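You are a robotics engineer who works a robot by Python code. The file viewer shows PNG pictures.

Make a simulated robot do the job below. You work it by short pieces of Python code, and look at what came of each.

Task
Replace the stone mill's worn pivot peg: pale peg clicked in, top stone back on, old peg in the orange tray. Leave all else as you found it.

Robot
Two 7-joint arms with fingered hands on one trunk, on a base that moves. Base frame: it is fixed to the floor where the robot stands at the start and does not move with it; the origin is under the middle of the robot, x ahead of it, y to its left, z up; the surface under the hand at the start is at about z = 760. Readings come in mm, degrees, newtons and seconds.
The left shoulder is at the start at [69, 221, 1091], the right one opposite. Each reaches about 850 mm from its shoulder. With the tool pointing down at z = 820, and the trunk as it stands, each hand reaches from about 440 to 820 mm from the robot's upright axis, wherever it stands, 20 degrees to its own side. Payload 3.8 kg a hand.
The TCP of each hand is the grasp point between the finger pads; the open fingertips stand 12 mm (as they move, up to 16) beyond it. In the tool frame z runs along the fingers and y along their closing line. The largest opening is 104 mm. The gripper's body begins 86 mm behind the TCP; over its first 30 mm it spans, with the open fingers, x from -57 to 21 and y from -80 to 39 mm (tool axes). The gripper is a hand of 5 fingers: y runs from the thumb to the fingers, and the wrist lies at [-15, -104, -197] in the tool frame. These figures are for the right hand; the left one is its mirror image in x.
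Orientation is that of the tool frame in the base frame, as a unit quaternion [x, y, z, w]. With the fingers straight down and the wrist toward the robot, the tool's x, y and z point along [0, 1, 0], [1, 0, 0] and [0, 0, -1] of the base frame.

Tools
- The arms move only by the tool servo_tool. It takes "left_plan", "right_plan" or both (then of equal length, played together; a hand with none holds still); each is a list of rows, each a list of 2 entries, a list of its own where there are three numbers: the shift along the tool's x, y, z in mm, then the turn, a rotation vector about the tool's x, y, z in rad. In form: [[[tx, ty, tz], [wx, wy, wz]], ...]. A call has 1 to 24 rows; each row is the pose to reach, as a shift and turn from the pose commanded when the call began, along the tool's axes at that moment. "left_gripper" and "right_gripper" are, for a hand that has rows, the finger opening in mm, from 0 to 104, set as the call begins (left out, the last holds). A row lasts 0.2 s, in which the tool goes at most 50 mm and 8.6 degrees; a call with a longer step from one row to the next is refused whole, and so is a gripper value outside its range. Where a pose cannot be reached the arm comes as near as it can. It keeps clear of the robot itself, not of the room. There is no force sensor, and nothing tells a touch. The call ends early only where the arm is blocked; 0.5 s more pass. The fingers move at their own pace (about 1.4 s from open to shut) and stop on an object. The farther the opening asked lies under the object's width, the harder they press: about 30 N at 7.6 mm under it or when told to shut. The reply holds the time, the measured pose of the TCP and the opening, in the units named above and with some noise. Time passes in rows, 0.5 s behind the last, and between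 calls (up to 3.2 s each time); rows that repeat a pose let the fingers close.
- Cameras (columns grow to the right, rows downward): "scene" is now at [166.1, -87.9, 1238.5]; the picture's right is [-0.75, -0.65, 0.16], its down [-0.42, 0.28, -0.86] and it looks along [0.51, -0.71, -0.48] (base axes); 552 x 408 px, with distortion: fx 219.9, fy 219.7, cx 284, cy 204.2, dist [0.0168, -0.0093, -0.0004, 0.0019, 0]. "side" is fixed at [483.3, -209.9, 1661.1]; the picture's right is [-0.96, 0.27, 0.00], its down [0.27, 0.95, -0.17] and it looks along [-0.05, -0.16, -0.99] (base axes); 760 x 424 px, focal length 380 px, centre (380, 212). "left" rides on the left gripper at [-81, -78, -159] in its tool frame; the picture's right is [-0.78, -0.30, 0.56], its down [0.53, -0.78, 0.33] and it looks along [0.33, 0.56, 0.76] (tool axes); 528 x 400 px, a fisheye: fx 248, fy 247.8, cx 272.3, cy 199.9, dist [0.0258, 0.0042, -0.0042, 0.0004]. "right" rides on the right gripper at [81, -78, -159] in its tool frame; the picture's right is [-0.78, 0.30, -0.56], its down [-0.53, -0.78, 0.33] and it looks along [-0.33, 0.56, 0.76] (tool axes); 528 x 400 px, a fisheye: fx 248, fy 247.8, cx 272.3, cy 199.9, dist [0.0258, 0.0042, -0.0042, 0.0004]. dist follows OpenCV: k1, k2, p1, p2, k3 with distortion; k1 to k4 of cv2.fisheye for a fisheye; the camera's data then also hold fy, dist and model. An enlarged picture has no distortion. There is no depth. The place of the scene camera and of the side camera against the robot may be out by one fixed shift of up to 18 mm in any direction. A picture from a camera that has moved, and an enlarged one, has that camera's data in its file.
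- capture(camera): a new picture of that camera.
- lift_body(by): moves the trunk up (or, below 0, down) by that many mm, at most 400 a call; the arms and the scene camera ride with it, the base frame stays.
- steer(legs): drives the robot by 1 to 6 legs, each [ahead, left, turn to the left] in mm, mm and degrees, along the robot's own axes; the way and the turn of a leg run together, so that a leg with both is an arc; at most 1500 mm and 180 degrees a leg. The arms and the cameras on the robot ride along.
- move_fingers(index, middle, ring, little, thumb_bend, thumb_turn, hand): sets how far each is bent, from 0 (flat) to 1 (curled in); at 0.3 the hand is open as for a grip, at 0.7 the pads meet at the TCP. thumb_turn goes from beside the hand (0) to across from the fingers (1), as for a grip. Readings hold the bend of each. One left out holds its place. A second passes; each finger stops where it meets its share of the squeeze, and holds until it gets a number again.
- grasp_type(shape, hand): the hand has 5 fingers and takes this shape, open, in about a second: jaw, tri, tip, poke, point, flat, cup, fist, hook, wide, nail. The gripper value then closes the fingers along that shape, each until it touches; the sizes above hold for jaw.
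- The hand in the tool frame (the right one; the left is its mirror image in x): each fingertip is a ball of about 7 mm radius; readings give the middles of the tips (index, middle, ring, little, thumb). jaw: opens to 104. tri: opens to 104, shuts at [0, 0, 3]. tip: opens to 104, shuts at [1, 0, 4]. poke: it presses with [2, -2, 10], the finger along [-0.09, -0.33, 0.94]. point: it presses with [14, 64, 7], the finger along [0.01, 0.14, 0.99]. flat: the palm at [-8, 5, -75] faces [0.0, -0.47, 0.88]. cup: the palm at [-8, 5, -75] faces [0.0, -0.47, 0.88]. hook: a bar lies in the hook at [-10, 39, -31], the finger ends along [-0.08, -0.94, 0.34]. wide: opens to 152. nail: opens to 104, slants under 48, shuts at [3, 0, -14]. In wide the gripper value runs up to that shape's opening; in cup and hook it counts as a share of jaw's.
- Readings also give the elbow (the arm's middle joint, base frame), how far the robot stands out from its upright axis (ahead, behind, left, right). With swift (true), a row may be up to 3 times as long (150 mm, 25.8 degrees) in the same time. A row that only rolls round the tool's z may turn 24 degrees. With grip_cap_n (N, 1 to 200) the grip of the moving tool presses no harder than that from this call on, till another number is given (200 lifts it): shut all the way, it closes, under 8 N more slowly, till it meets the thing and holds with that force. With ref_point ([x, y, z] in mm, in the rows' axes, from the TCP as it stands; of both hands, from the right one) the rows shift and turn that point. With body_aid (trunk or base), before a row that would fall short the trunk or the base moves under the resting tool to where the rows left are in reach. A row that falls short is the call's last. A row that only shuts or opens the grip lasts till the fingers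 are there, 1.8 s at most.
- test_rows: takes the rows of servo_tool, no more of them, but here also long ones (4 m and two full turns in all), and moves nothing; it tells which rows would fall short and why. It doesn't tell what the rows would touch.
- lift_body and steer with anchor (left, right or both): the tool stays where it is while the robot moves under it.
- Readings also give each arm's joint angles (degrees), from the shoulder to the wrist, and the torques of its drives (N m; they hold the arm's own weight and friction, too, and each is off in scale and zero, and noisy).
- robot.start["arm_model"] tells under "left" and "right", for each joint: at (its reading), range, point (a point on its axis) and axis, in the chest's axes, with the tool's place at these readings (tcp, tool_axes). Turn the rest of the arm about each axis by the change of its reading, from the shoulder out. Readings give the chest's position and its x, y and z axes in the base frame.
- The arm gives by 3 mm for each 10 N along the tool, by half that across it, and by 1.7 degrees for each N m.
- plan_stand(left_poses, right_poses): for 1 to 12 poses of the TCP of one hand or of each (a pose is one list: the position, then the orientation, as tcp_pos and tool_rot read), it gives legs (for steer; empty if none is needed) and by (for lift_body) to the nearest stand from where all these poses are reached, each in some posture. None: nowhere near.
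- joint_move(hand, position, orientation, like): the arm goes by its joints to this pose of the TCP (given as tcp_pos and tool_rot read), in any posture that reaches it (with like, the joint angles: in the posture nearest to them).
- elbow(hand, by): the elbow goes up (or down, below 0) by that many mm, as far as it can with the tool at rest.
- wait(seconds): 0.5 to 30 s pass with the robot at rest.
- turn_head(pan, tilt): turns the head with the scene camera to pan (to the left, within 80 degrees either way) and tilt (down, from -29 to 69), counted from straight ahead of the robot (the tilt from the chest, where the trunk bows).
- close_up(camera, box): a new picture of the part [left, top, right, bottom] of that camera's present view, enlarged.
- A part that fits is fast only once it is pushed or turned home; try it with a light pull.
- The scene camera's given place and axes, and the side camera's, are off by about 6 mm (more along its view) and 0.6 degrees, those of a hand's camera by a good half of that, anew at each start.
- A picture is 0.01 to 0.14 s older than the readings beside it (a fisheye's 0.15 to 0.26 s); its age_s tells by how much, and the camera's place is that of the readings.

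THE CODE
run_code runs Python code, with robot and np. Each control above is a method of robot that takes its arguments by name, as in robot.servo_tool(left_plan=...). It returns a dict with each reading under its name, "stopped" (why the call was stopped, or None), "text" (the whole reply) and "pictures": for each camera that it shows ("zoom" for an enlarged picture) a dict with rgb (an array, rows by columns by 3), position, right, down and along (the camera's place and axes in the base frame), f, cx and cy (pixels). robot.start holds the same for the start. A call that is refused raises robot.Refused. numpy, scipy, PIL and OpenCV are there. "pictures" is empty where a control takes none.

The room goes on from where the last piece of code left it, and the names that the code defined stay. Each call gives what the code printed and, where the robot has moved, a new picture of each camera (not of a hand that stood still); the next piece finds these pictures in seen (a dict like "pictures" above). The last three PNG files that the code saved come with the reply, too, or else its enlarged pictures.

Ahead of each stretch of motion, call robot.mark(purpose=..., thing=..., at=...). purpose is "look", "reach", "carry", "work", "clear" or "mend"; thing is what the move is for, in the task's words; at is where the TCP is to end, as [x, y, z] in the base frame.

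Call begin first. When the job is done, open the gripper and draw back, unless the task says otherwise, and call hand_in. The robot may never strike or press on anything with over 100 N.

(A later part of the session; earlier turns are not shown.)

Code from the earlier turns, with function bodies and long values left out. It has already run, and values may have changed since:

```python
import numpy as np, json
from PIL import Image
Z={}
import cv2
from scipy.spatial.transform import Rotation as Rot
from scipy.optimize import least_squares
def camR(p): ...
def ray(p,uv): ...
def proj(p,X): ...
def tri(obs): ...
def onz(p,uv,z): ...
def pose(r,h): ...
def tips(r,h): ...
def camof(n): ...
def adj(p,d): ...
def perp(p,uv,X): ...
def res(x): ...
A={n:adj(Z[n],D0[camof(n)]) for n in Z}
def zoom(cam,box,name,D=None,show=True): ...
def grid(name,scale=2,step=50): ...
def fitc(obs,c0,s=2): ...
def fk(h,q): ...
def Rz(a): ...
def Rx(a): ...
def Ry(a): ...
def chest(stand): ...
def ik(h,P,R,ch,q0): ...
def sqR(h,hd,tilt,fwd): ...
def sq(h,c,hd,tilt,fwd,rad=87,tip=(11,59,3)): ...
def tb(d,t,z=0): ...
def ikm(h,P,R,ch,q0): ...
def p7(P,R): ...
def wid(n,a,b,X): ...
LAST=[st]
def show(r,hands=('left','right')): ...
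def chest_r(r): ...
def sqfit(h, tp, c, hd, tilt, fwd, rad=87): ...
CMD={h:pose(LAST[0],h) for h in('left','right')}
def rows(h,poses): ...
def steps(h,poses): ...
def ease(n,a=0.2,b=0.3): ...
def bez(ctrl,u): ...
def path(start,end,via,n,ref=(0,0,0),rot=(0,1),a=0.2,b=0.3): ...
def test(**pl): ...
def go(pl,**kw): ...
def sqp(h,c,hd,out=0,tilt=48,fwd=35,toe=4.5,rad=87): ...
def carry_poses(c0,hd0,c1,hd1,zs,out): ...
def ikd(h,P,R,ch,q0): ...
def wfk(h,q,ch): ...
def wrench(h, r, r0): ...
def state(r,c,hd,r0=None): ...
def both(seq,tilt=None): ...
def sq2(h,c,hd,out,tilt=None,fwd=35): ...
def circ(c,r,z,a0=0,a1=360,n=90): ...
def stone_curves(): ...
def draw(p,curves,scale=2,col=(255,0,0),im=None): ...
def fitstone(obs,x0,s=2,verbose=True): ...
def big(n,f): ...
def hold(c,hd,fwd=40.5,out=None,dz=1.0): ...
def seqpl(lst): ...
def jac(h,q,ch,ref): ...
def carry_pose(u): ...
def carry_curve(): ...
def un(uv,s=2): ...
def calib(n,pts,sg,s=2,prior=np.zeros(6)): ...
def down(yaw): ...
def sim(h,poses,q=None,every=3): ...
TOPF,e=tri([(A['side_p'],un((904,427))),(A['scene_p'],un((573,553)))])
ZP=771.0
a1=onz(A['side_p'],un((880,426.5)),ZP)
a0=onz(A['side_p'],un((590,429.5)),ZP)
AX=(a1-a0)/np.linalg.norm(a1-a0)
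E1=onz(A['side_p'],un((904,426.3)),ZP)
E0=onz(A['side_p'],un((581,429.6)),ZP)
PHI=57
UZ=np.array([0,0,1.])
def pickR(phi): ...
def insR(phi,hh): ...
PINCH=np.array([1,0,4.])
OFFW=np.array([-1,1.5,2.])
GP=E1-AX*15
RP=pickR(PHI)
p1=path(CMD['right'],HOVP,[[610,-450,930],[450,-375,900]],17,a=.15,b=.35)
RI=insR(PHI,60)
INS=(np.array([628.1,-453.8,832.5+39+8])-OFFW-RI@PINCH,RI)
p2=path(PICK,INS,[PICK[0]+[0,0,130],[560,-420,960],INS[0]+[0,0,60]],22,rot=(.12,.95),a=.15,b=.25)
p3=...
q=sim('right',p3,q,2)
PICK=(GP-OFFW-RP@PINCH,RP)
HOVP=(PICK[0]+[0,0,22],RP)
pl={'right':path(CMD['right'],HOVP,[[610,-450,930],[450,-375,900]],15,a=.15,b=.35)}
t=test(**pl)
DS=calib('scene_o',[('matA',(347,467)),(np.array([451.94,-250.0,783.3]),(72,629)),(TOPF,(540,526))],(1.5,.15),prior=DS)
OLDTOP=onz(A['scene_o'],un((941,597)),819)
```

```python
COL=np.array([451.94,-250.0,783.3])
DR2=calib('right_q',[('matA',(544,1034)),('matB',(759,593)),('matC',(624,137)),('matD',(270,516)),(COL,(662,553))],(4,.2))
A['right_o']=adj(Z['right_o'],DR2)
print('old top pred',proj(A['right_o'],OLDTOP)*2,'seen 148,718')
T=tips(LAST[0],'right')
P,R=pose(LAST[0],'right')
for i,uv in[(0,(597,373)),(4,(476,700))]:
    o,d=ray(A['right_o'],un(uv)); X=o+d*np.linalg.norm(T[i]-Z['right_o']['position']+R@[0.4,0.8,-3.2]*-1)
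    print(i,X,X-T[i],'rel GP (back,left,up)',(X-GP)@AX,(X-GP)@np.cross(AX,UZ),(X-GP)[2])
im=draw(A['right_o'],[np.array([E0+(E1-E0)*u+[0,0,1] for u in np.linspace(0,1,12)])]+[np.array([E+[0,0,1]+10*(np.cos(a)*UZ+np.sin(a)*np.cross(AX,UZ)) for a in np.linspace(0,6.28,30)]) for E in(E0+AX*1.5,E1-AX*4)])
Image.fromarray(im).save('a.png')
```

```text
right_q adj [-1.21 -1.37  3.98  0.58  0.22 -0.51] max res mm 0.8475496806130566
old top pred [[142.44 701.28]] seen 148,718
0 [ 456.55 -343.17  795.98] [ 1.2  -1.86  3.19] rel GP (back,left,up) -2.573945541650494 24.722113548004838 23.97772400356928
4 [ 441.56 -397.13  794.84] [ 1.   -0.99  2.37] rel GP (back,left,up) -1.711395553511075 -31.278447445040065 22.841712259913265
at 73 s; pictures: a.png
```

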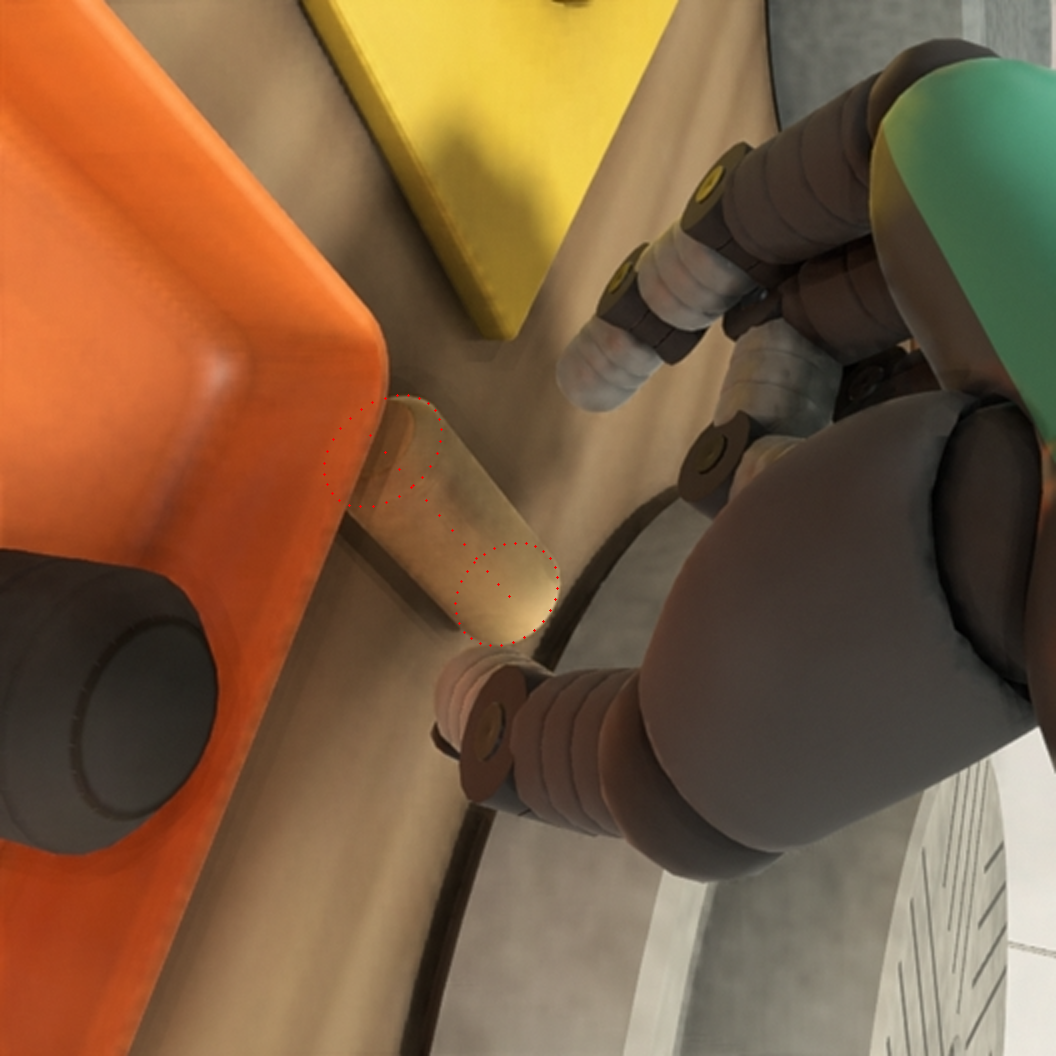

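```python
LEFTV=np.cross(AX,UZ)
PICK=(HOVP[0]+LEFTV*2.2+AX*1.2-UZ*23.2,RP)
robot.mark(purpose='mend',thing='pale peg',at=[float(x) for x in PICK[0]])
r=go({'right':path(CMD['right'],PICK,[],4,b=.6)},right_gripper=34)
r=go({'right':[PICK]},right_gripper=0,grip_cap_n=7)
zoom('right',[200,160,340,330],'right_o',show=False);big('right_o','a.png')
```

```text
t 74.0 stopped None
right [444.9, -367.1, 773.7] [0.122, 0.951, -0.038, 0.281] gap 29.4 q [68.9, 52.7, -74.9, 106.2, 83.5, -38.3, -68.0] 
   tq [12.08, 3.63, 7.7, 2.7, -0.06, 0.87, 0.07] bend [0.57, 0.93, 0.95, 0.96, 0.59, 1.0] 
   tips [[-0.1, 22.6, 4.2], [-8.7, -4.9, -46.7], [-25.7, -6.7, -54.6], [-36.4, -9.9, -61.4], [0.1, -25.2, 3.7]]
    right off cmd [-2.01 -1.93  1.  ] rot [-0.19  0.1  -0.04]
t 75.1 stopped None
right [444.9, -367.4, 773.8] [0.122, 0.951, -0.038, 0.281] gap 15.4 q [68.9, 52.8, -74.9, 106.2, 83.5, -38.3, -68.0] 
   tq [11.88, 2.53, 8.37, 2.28, 0.04, 0.86, 0.08] bend [0.65, 0.94, 0.96, 0.97, 0.63, 1.0] 
   tips [[1.4, 13.2, 4.2], [-9.1, -3.3, -48.5], [-24.8, -7.4, -57.4], [-36.3, -7.3, -63.3], [0.4, -15.9, 2.8]]
    right off cmd [-2.01 -2.23  1.1 ] rot [-0.19  0.1  -0.04]
at 75 s; pictures: scene, right, side, a.png
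```

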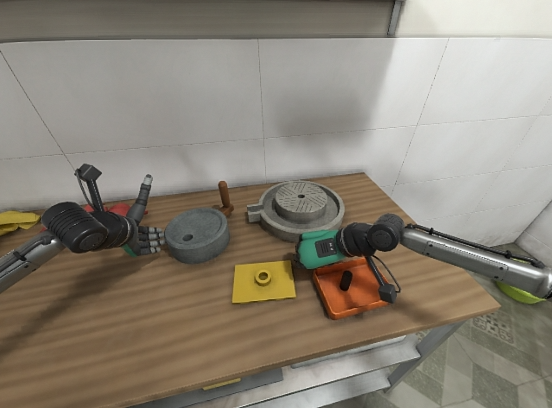

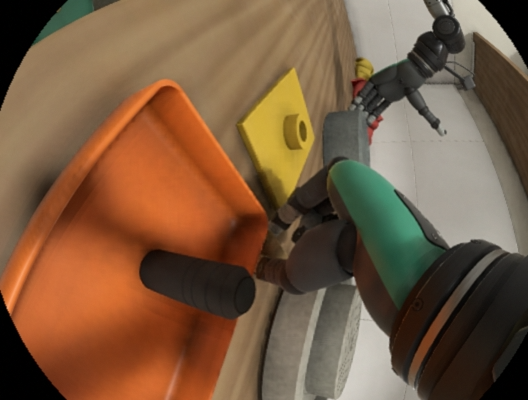

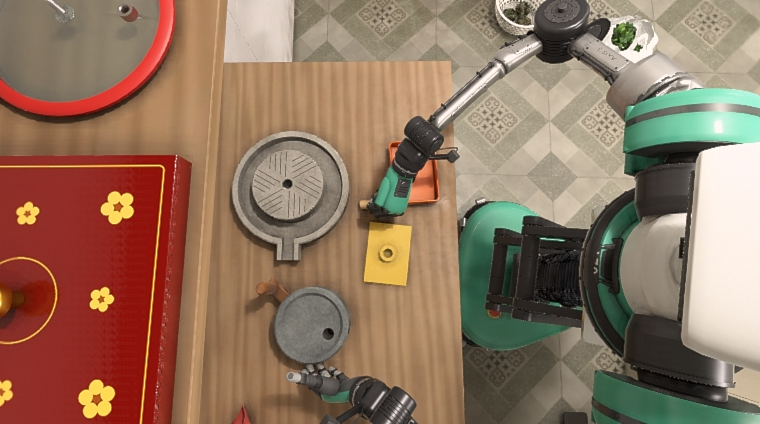

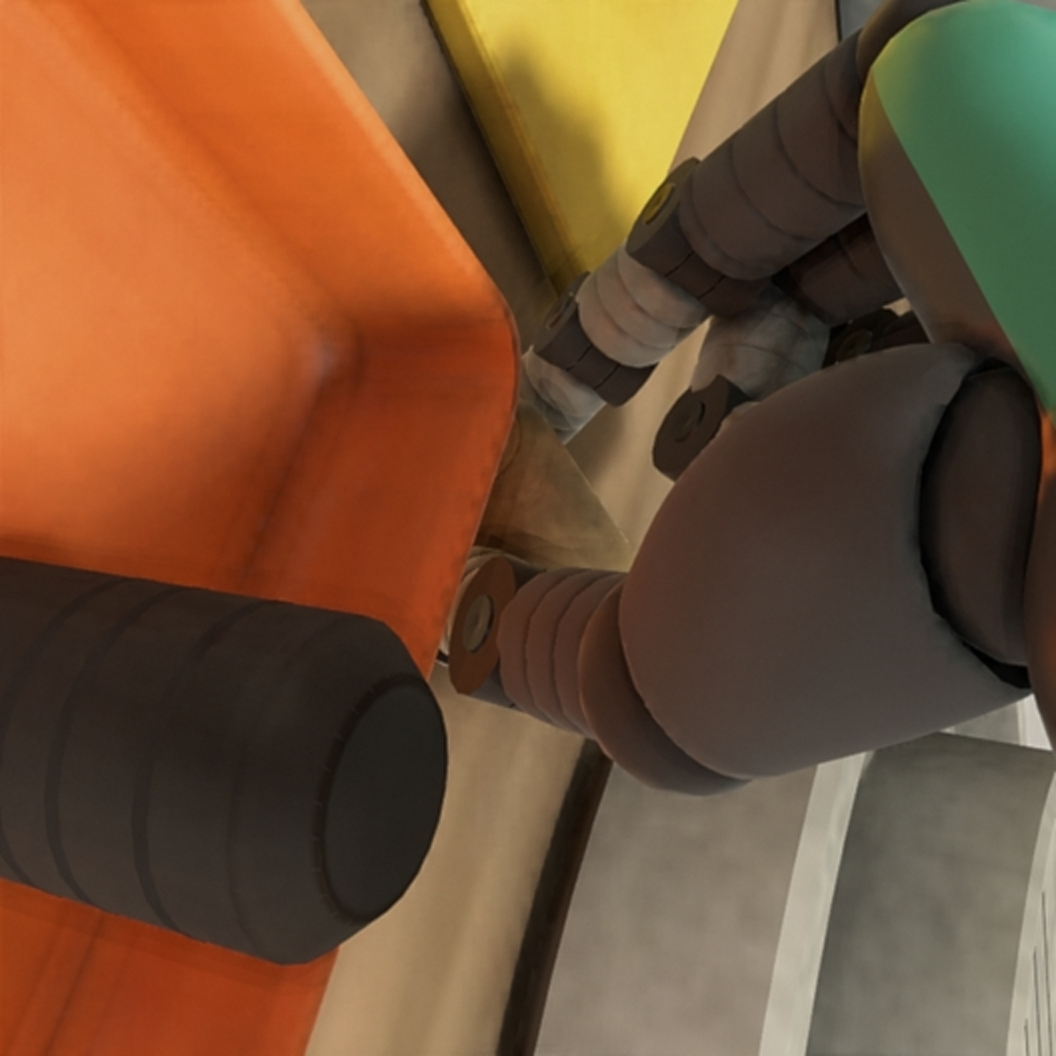

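```python
pl={'right':[(PICK[0]+[0,0,z],RP) for z in(4,11,19,27,32)]}
robot.mark(purpose='mend',thing='pale peg',at=[float(x) for x in pl['right'][-1][0]])
r=go(pl)
zoom('right',[200,160,340,330],'right_o',show=False);zoom('side',[335,165,420,245],'side_o',show=False);zoom('scene',[270,215,350,295],'scene_o',show=False)
big('right_o','a.png');big('side_o','b.png');big('scene_o','c.png'); Z['right_lift']=Z['right_o']
```

```text
t 76.5 stopped None
right [445.7, -365.6, 805.0] [0.122, 0.951, -0.038, 0.281] gap 14.6 q [71.3, 53.5, -72.9, 108.4, 84.4, -41.7, -65.6] 
   tq [12.31, 2.32, 8.21, 2.22, 0.03, 0.77, 0.11] bend [0.64, 1.0, 1.0, 1.0, 0.63, 1.0] 
   tips [[0.9, 14.0, 4.2], [-8.2, -2.4, -57.6], [-24.8, -6.0, -65.0], [-37.1, -6.4, -69.8], [0.4, -15.9, 2.8]]
    right off cmd [-1.21 -0.43  0.3 ] rot [-0.19  0.1  -0.04]
at 77 s; pictures: scene, right, side, a.png, b.png, c.png
```

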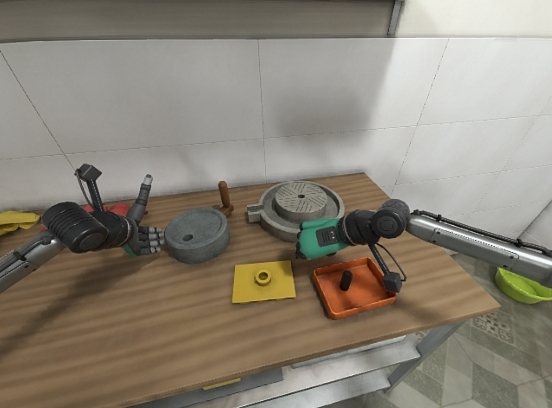

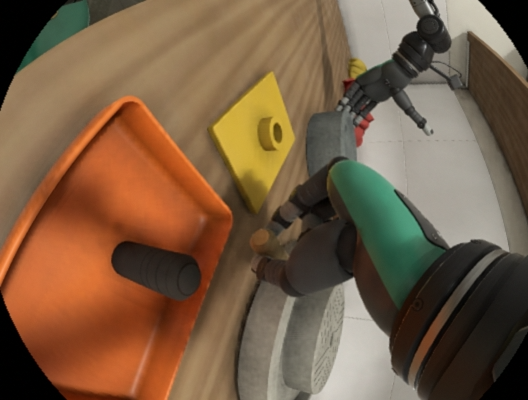

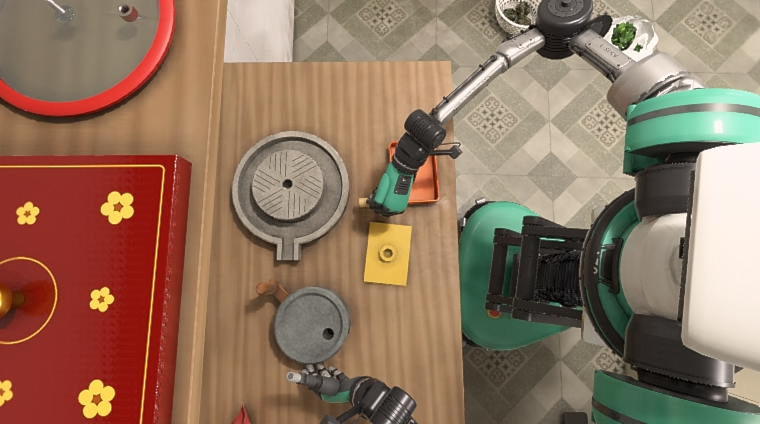

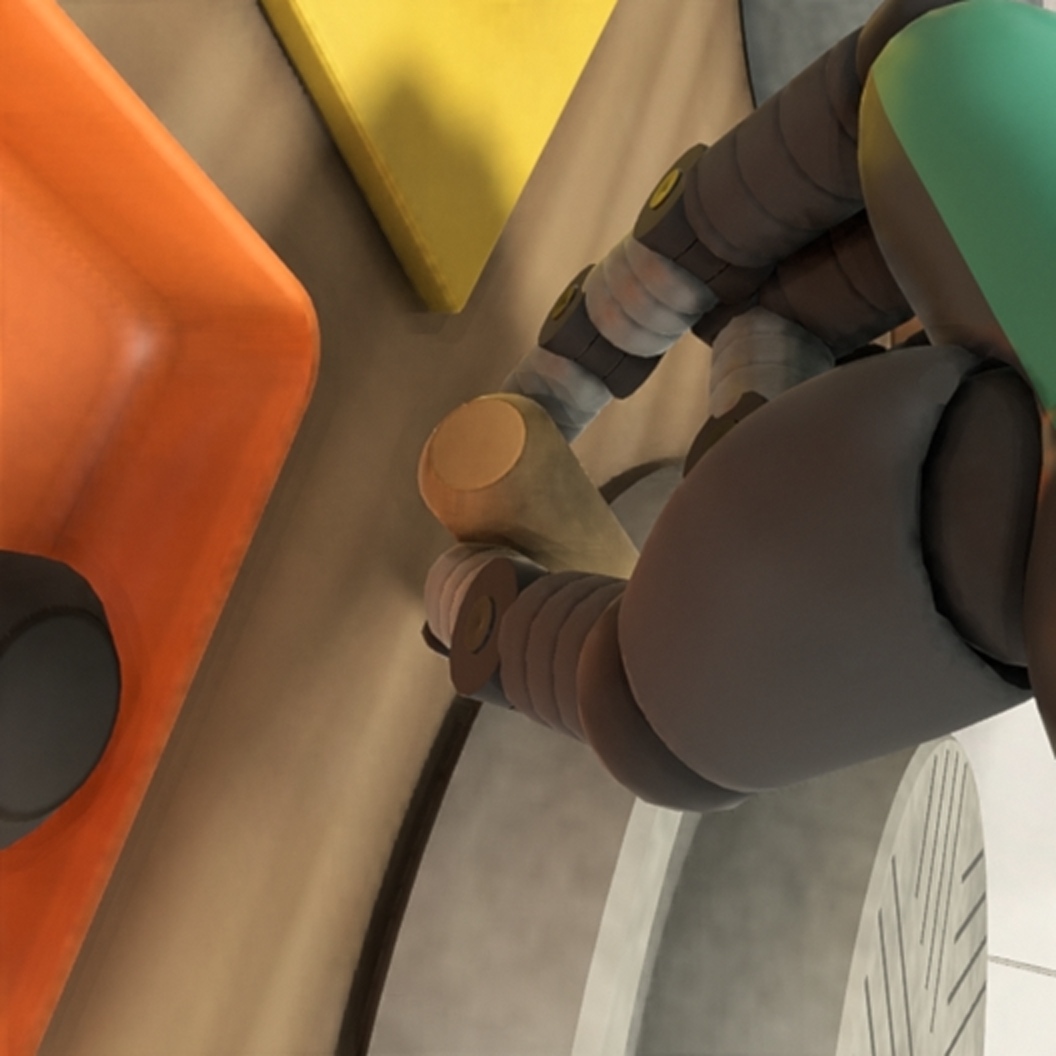

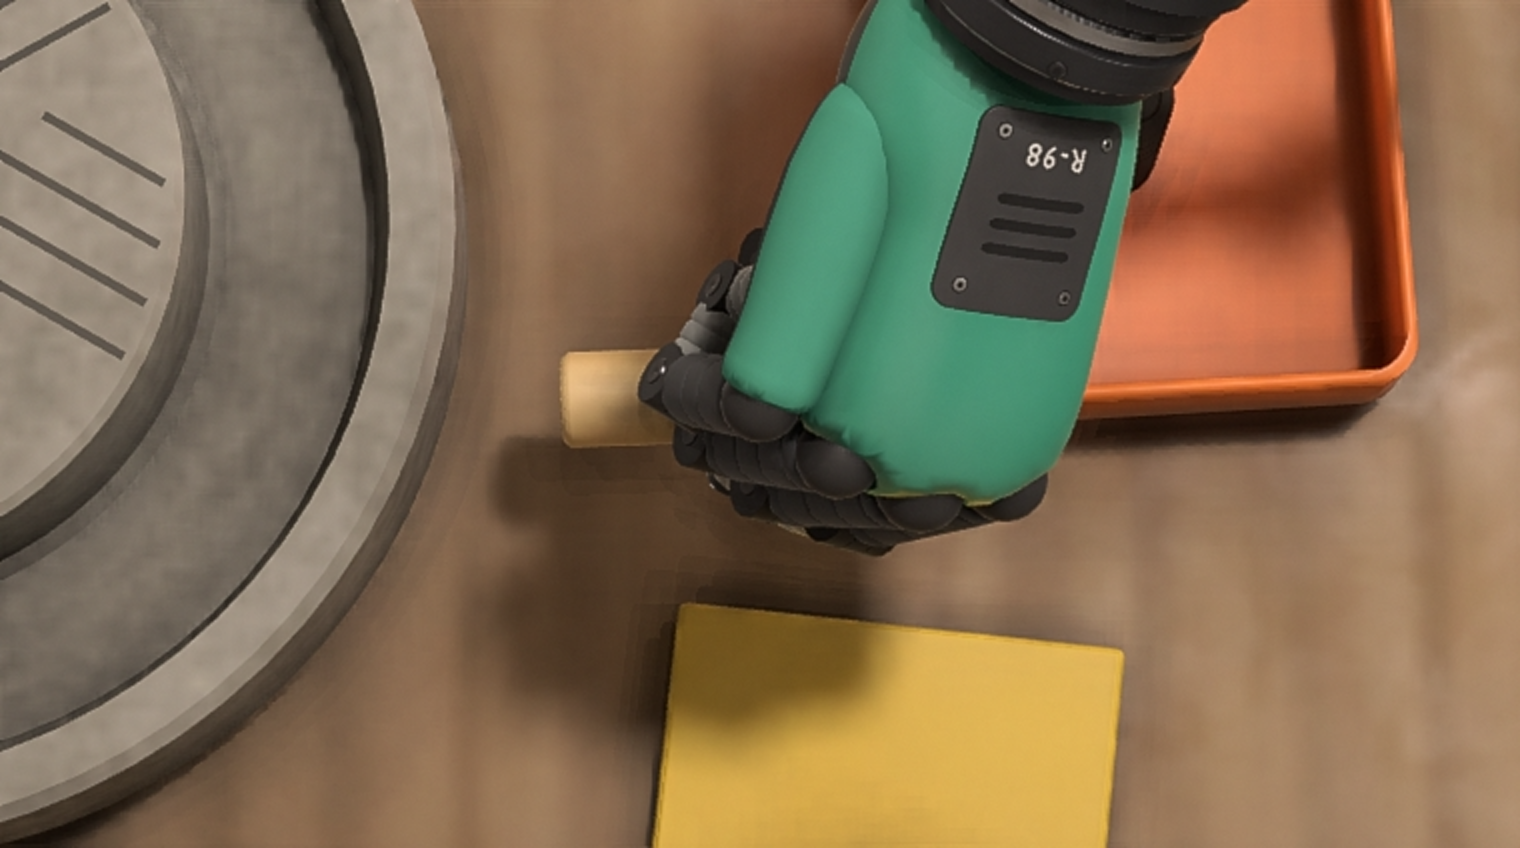

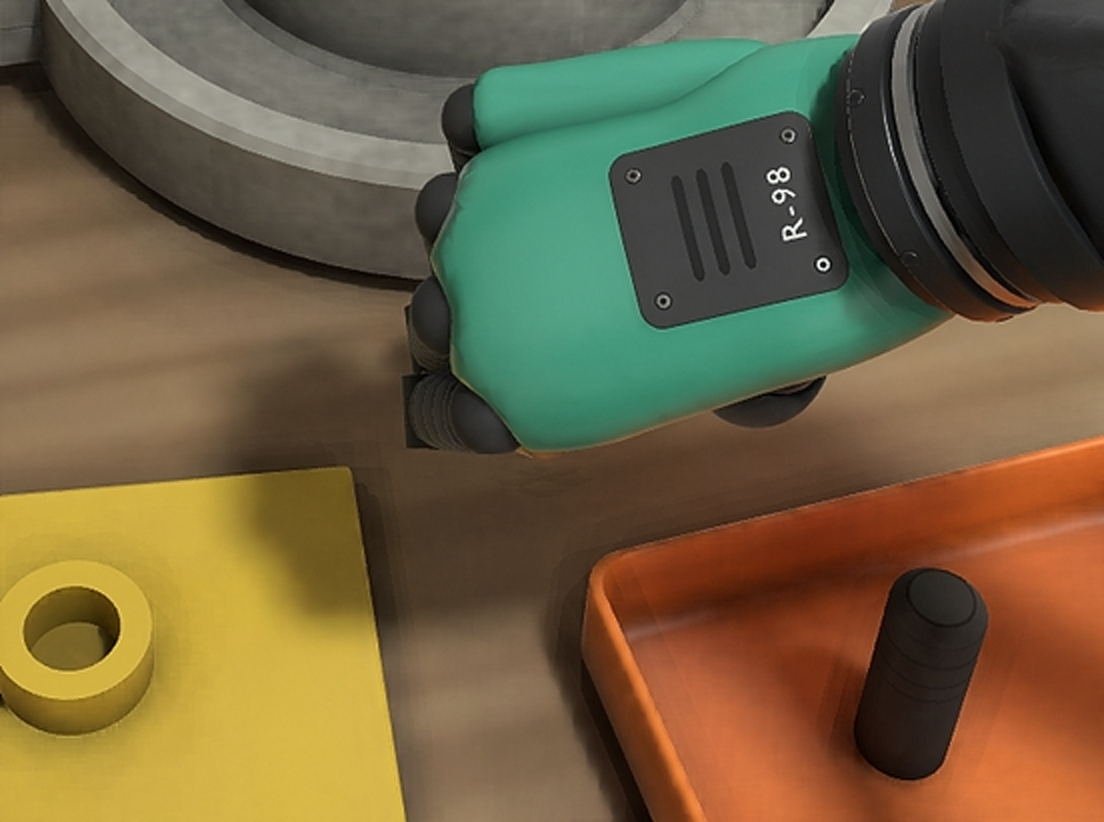

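```python
BOT=RP.T@(np.r_[E0[:2],772]-np.array([446,-368.8,776.6])); print(BOT)
SOCK=np.array([628.0,-453.8,832.5])
INS=(SOCK+[0,0,9]-np.array([0,1.5,2.])-RI@BOT,RI)
pl={'right':path(CMD['right'],INS,[CMD['right'][0]+[0,0,100],[560,-420,955],INS[0]+[0,0,55]],21,rot=(.03,.95),a=.12,b=.22)}
print([np.round(P+R@BOT) for P,R in pl['right'][::2]])
t=test(**pl)
if 'every row is in reach' in t['text']:
    robot.mark(purpose='carry',thing='pale peg',at=[float(x) for x in INS[0]])
    r=go(pl); HOV=r
    zoom('right',[200,160,340,330],'right_o',show=False);zoom('scene',[275,155,330,210],'scene_o',show=False);zoom('side',[255,150,320,215],'side_o',show=False)
    big('right_o','a.png');big('scene_o','b.png');big('side_o','c.png')
```

```text
[-31.16   2.74  25.72]
[array([ 486., -373.,  803.]), array([ 489., -378.,  826.]), array([ 498., -388.,  850.]), array([ 514., -401.,  868.]), array([ 533., -413.,  881.]), array([ 554., -425.,  889.]), array([ 578., -437.,  891.]), array([ 602., -447.,  885.]), array([ 622., -454.,  866.]), array([ 628., -455.,  847.]), array([ 628., -455.,  840.])]
right max step (np.float64(16.6), np.float64(8.1))
every row is in reach
right fingertips at the last pose, as now bent (base frame): [[637.0, -462.0, 877.0], [595.0, -503.0, 903.0], [584.0, -514.0, 894.0], [579.0, -523.0, 886.0], [610.0, -447.0, 878.0]]
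t 81.3 stopped None
right [624.7, -457.7, 879.6] [0.76, 0.442, 0.413, -0.239] gap 13.7 q [78.0, 33.7, -68.0, 61.8, 104.8, -29.5, 28.0] 
   tq [17.87, 2.63, 6.93, 2.62, -0.02, 0.83, 0.07] bend [0.64, 1.0, 1.0, 1.0, 0.63, 1.0] 
   tips [[-0.3, 14.0, 3.5], [-9.1, -1.7, -58.7], [-24.5, -5.7, -64.2], [-36.7, -5.9, -71.2], [0.4, -15.9, 2.8]]
    right off cmd [ 1.37  0.22 -0.05] rot [-0.07 -0.08  0.31]
at 81 s; pictures: scene, right, side, a.png, b.png, c.png
```

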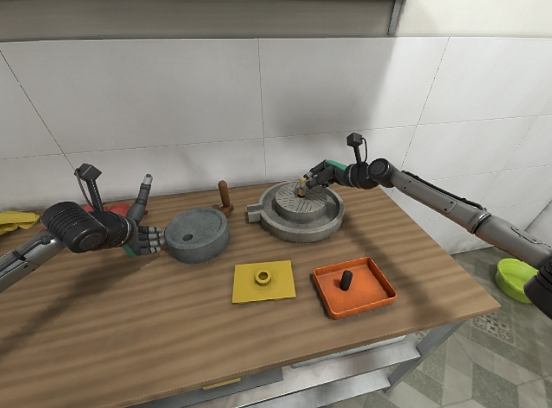

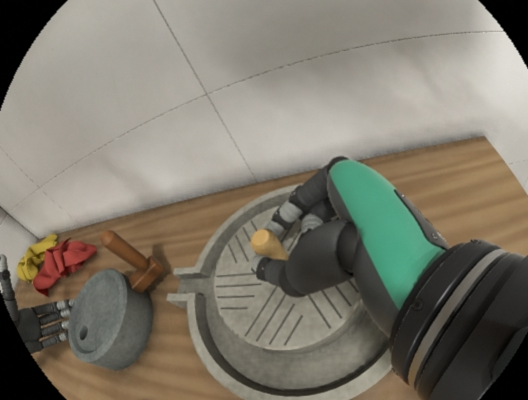

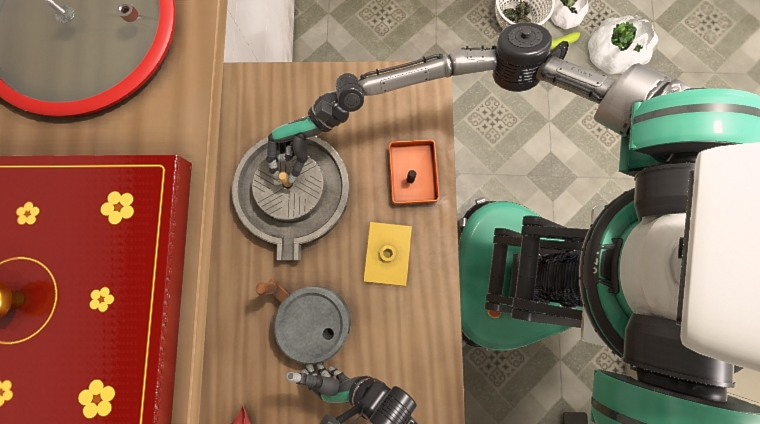

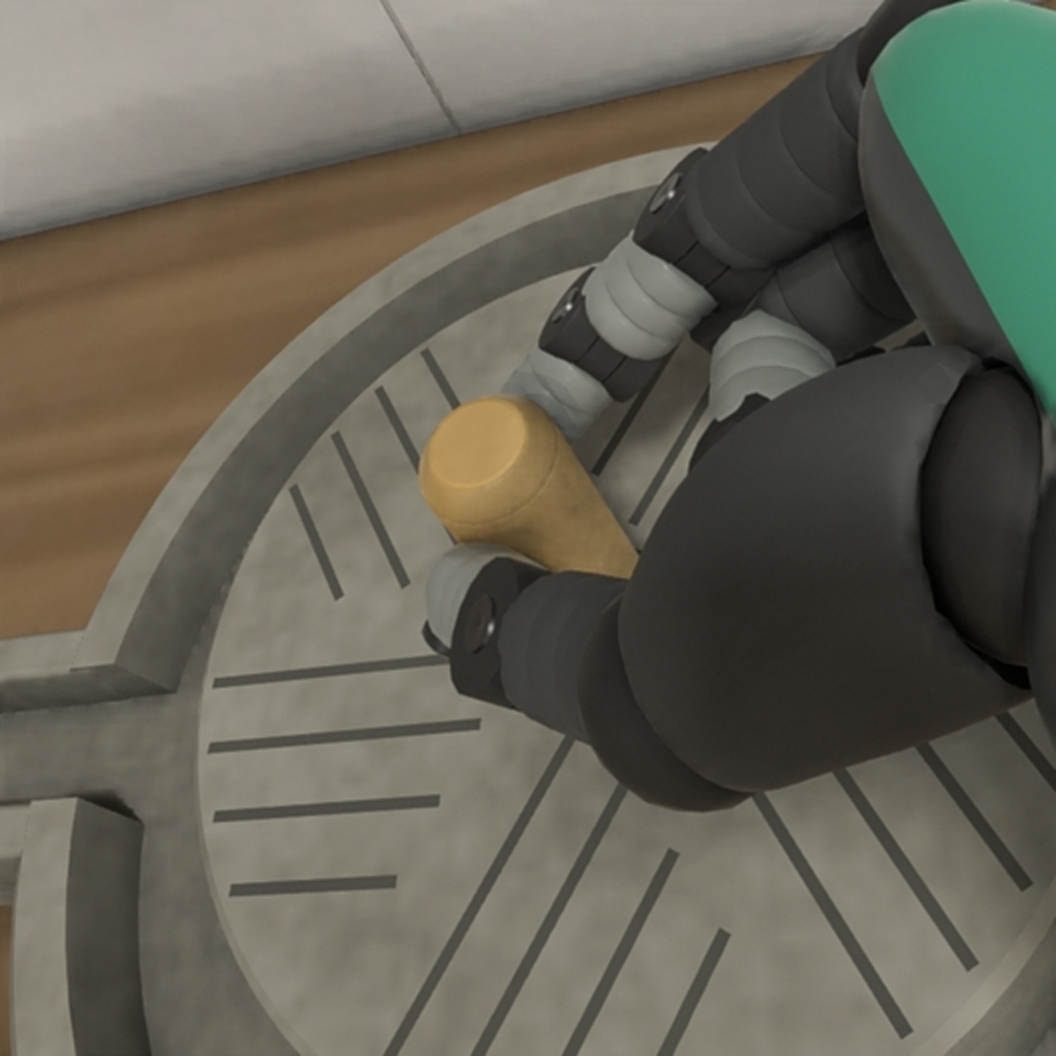

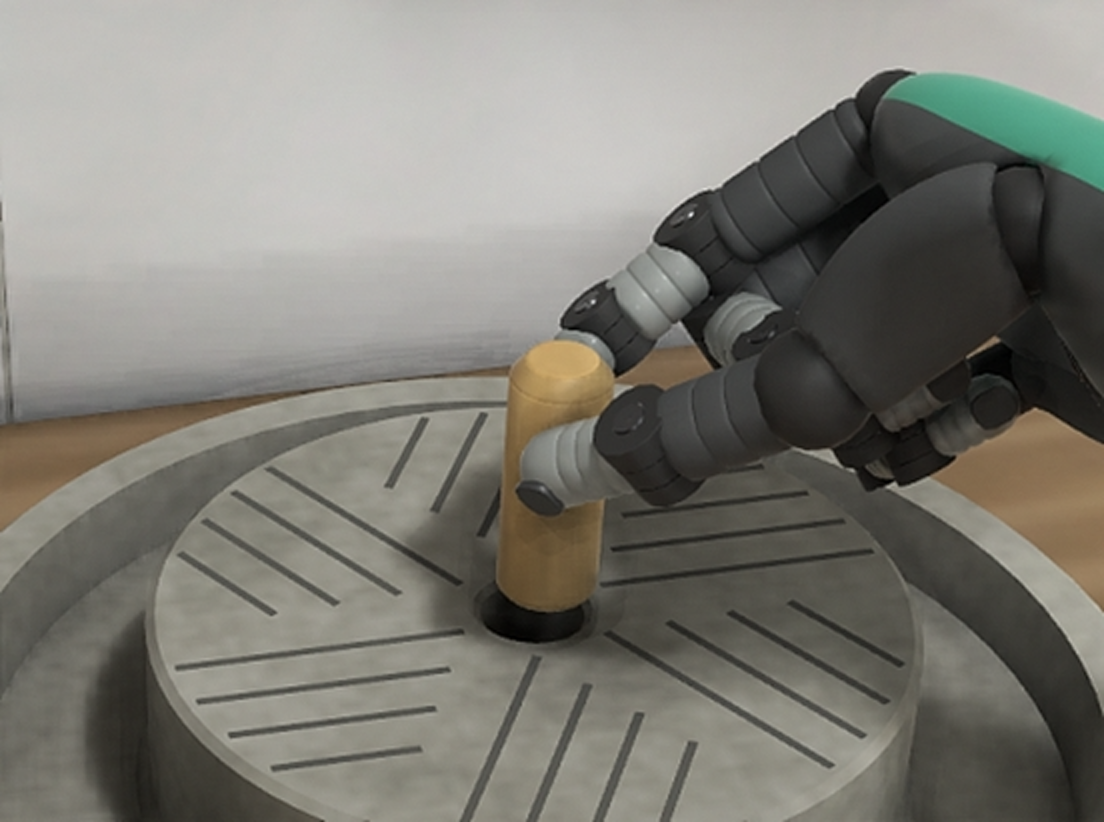

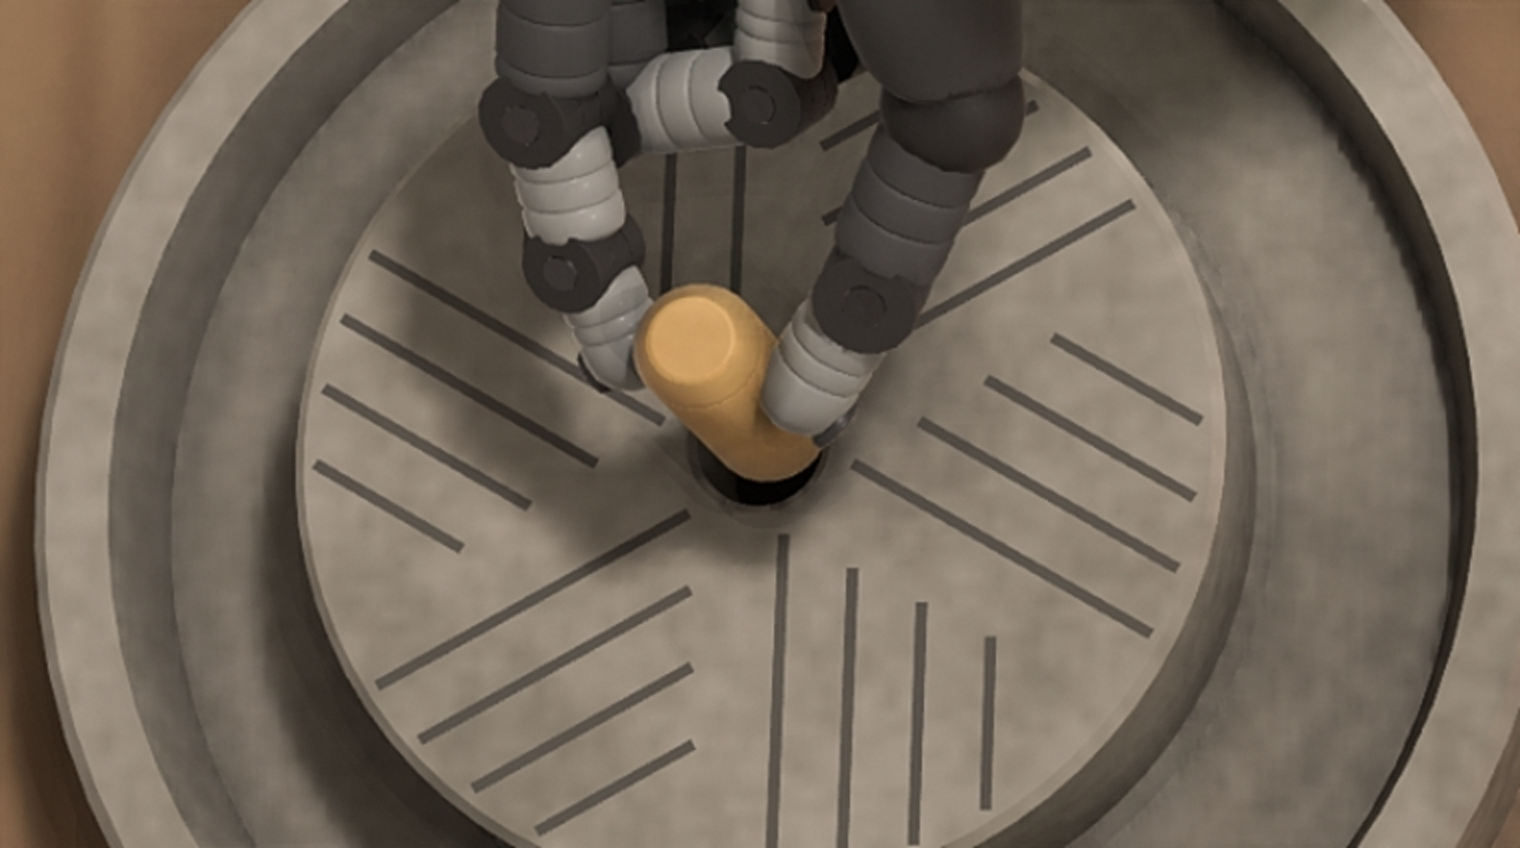

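```python
DS=calib('scene_o',[('g1',(872,551)),('g2',(832,766)),('g4',(177,667)),('g5',(267,468)),('h2',(608,634)),('h3',(538,658)),('h4',(463,632)),('h1',(606,584))],(2,.15),prior=DS)
PTOP,e=tri([(A['side_o'],un((691,339))),(A['scene_o'],un((562,359)))]); print('top',PTOP,e)
def pegfit(obs,top):
    def r(x):
        ax=np.array([x[0],x[1],1]);ax/=np.linalg.norm(ax); u=np.cross(ax,[0,1,0]);u/=np.linalg.norm(u);v=np.cross(ax,u)
        an=np.linspace(0,2*np.pi,120); out=[]
        pts=np.vstack([top-ax*L+rr*(np.outer(np.cos(an),u)+np.outer(np.sin(an),v)) for L,rr in((4,10),(52.5,10),(54,8.5))])
        for n,uvs in obs.items():
            q=proj(A[n],pts).astype(np.float32)*2+.5; hull=cv2.convexHull(q*10)
            out+=[cv2.pointPolygonTest(hull,(float(a*10),float(b*10)),True)/10 for a,b in uvs]
        return out
    so=least_squares(r,[0.01,0.01],diff_step=0.05); ax=np.r_[so.x,1];ax/=np.linalg.norm(ax); print('resid px',np.round(so.fun,1)); return ax
ax=pegfit({'scene_o':[(548,612),(496,575),(600,580),(501,500),(515,604),(585,603)],'side_o':[(765,481),(735,472),(690,435),(805,467),(778,345)]},PTOP)
PB=PTOP-54*ax; print('lean',np.degrees(ax[:2]),'foot',PB,'to socket',SOCK-PB)
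print('socket',onz(A['side_o'],un((762,442)),832),onz(A['scene_o'],un((534,615)),832))
```

```text
scene_o adj [-8.54  3.16 -0.07  0.24 -0.32 -0.14] max res mm 0.8850091527916676
top [ 623.4  -454.25  894.09] [0.3, 0.3]
resid px [ 0.2 -1.  -3.7 -1.  -0.9 -1.2 -0.1  0.5 -3.4 -0.2  0.7]
lean [-0.71 -0.36] foot [ 624.07 -453.9   840.1 ] to socket [ 3.93  0.1  -7.6 ]
socket [ 627.45 -453.85  832.  ] [ 626.5  -453.05  832.  ]
at 81 s; pictures: none, as the robot has not moved
```

```python
P0=CMD['right'][0]
pl={'right':[(P0+d,RI) for d in([2,.1,-1],[3.6,.1,-3.5],[3.8,.1,-6.5])]}
robot.mark(purpose='work',thing='pale peg',at=[float(x) for x in P0+[3.8,.1,-30]])
r=go(pl)
zoom('scene',[275,155,330,210],'scene_o',show=False);zoom('side',[255,150,320,215],'side_o',show=False)
big('scene_o','b.png');big('side_o','c.png')
```

```text
t 82.3 stopped None
right [627.4, -458.5, 871.2] [0.76, 0.441, 0.413, -0.239] gap 13.7 q [77.3, 32.4, -67.1, 59.6, 105.5, -29.7, 25.7] 
   tq [17.4, 1.82, 7.85, 2.85, 0.13, 0.75, -0.01] bend [0.64, 1.0, 1.0, 1.0, 0.63, 1.0] 
   tips [[-0.3, 14.0, 3.5], [-9.1, -1.7, -58.7], [-24.5, -5.7, -64.2], [-36.7, -5.9, -71.2], [0.4, -15.9, 2.8]]
    right off cmd [ 0.27 -0.68 -1.95] rot [-0.02 -0.05  0.22]
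at 82 s; pictures: scene, right, side, b.png, c.png
```

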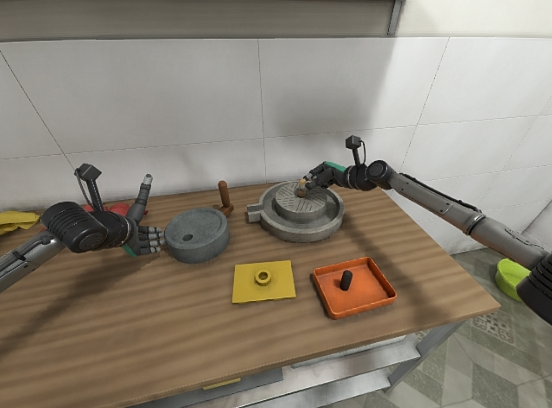

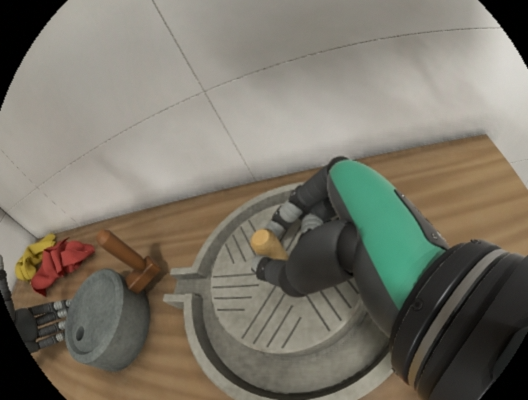

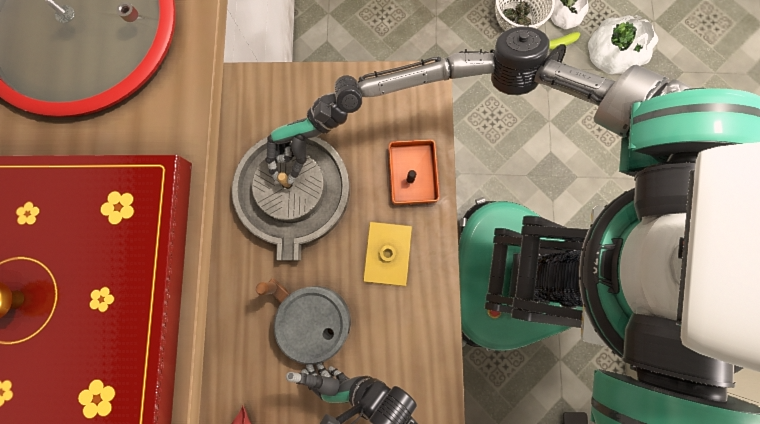

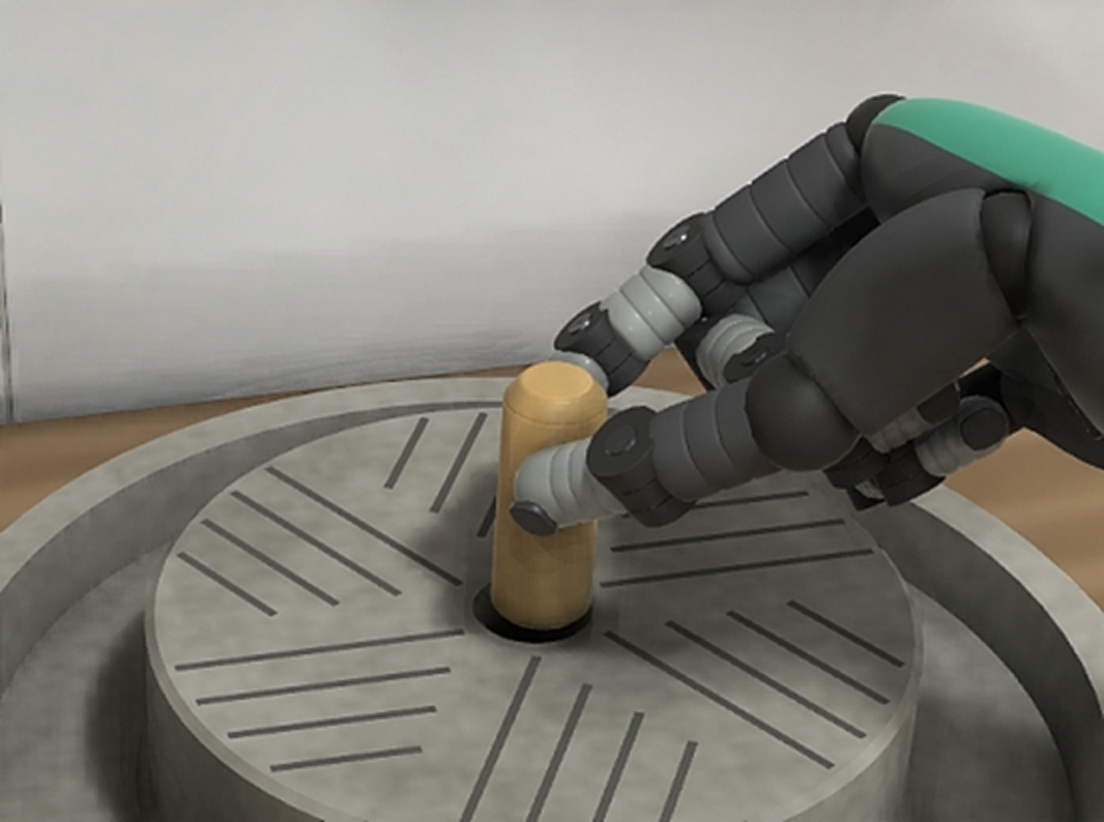

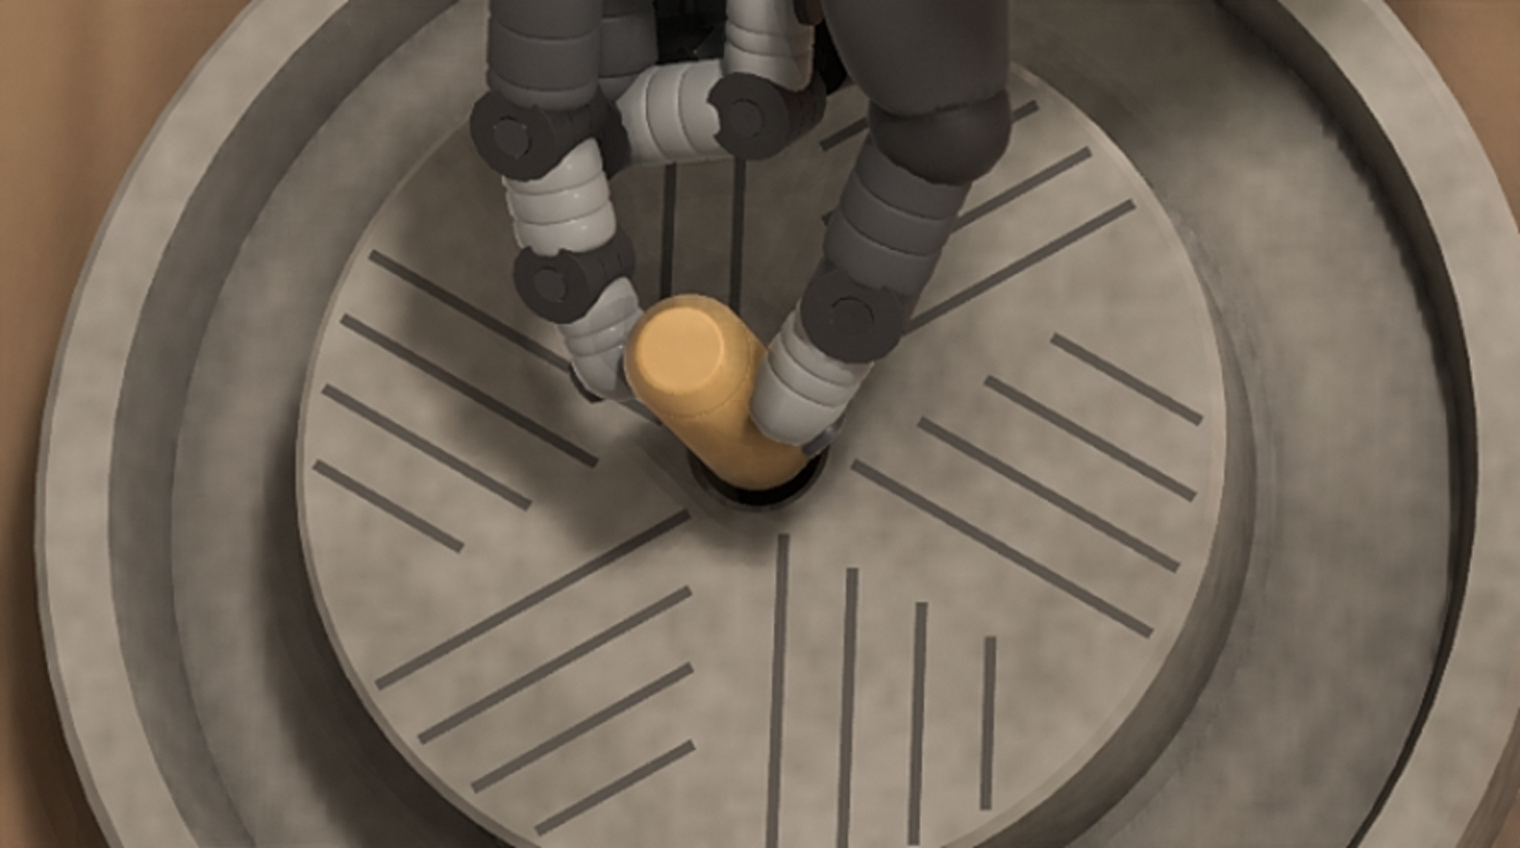

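```python
P0=CMD['right'][0]; FREE=r
pl={'right':[(P0+d,RI) for d in([.4,1.2,-1],[.5,1.5,-3.5],[.5,1.5,-7],[.5,1.5,-11],[.5,1.5,-15],[.5,1.5,-17])]}
r=go(pl); print(wrench('right',r,FREE))
zoom('scene',[275,155,330,210],'scene_o',show=False);zoom('side',[255,150,320,215],'side_o',show=False)
big('scene_o','b.png');big('side_o','c.png')
```

```text
t 83.7 stopped None
right [627.3, -455.9, 854.8] [0.76, 0.441, 0.414, -0.238] gap 13.7 q [75.4, 31.4, -66.2, 58.6, 105.9, -28.8, 23.5] 
   tq [16.11, 1.24, 6.48, 3.29, 0.03, 0.31, -0.05] bend [0.64, 1.0, 1.0, 1.0, 0.64, 1.0] 
   tips [[-0.3, 14.0, 3.5], [-9.1, -1.7, -58.7], [-24.2, -4.1, -65.2], [-36.7, -5.9, -71.2], [0.4, -15.9, 2.8]]
    right off cmd [-0.33  0.42 -1.35] rot [-0.06 -0.19  0.14]
[-1.22  1.37 -1.4 ]
at 84 s; pictures: scene, right, side, b.png, c.png
```

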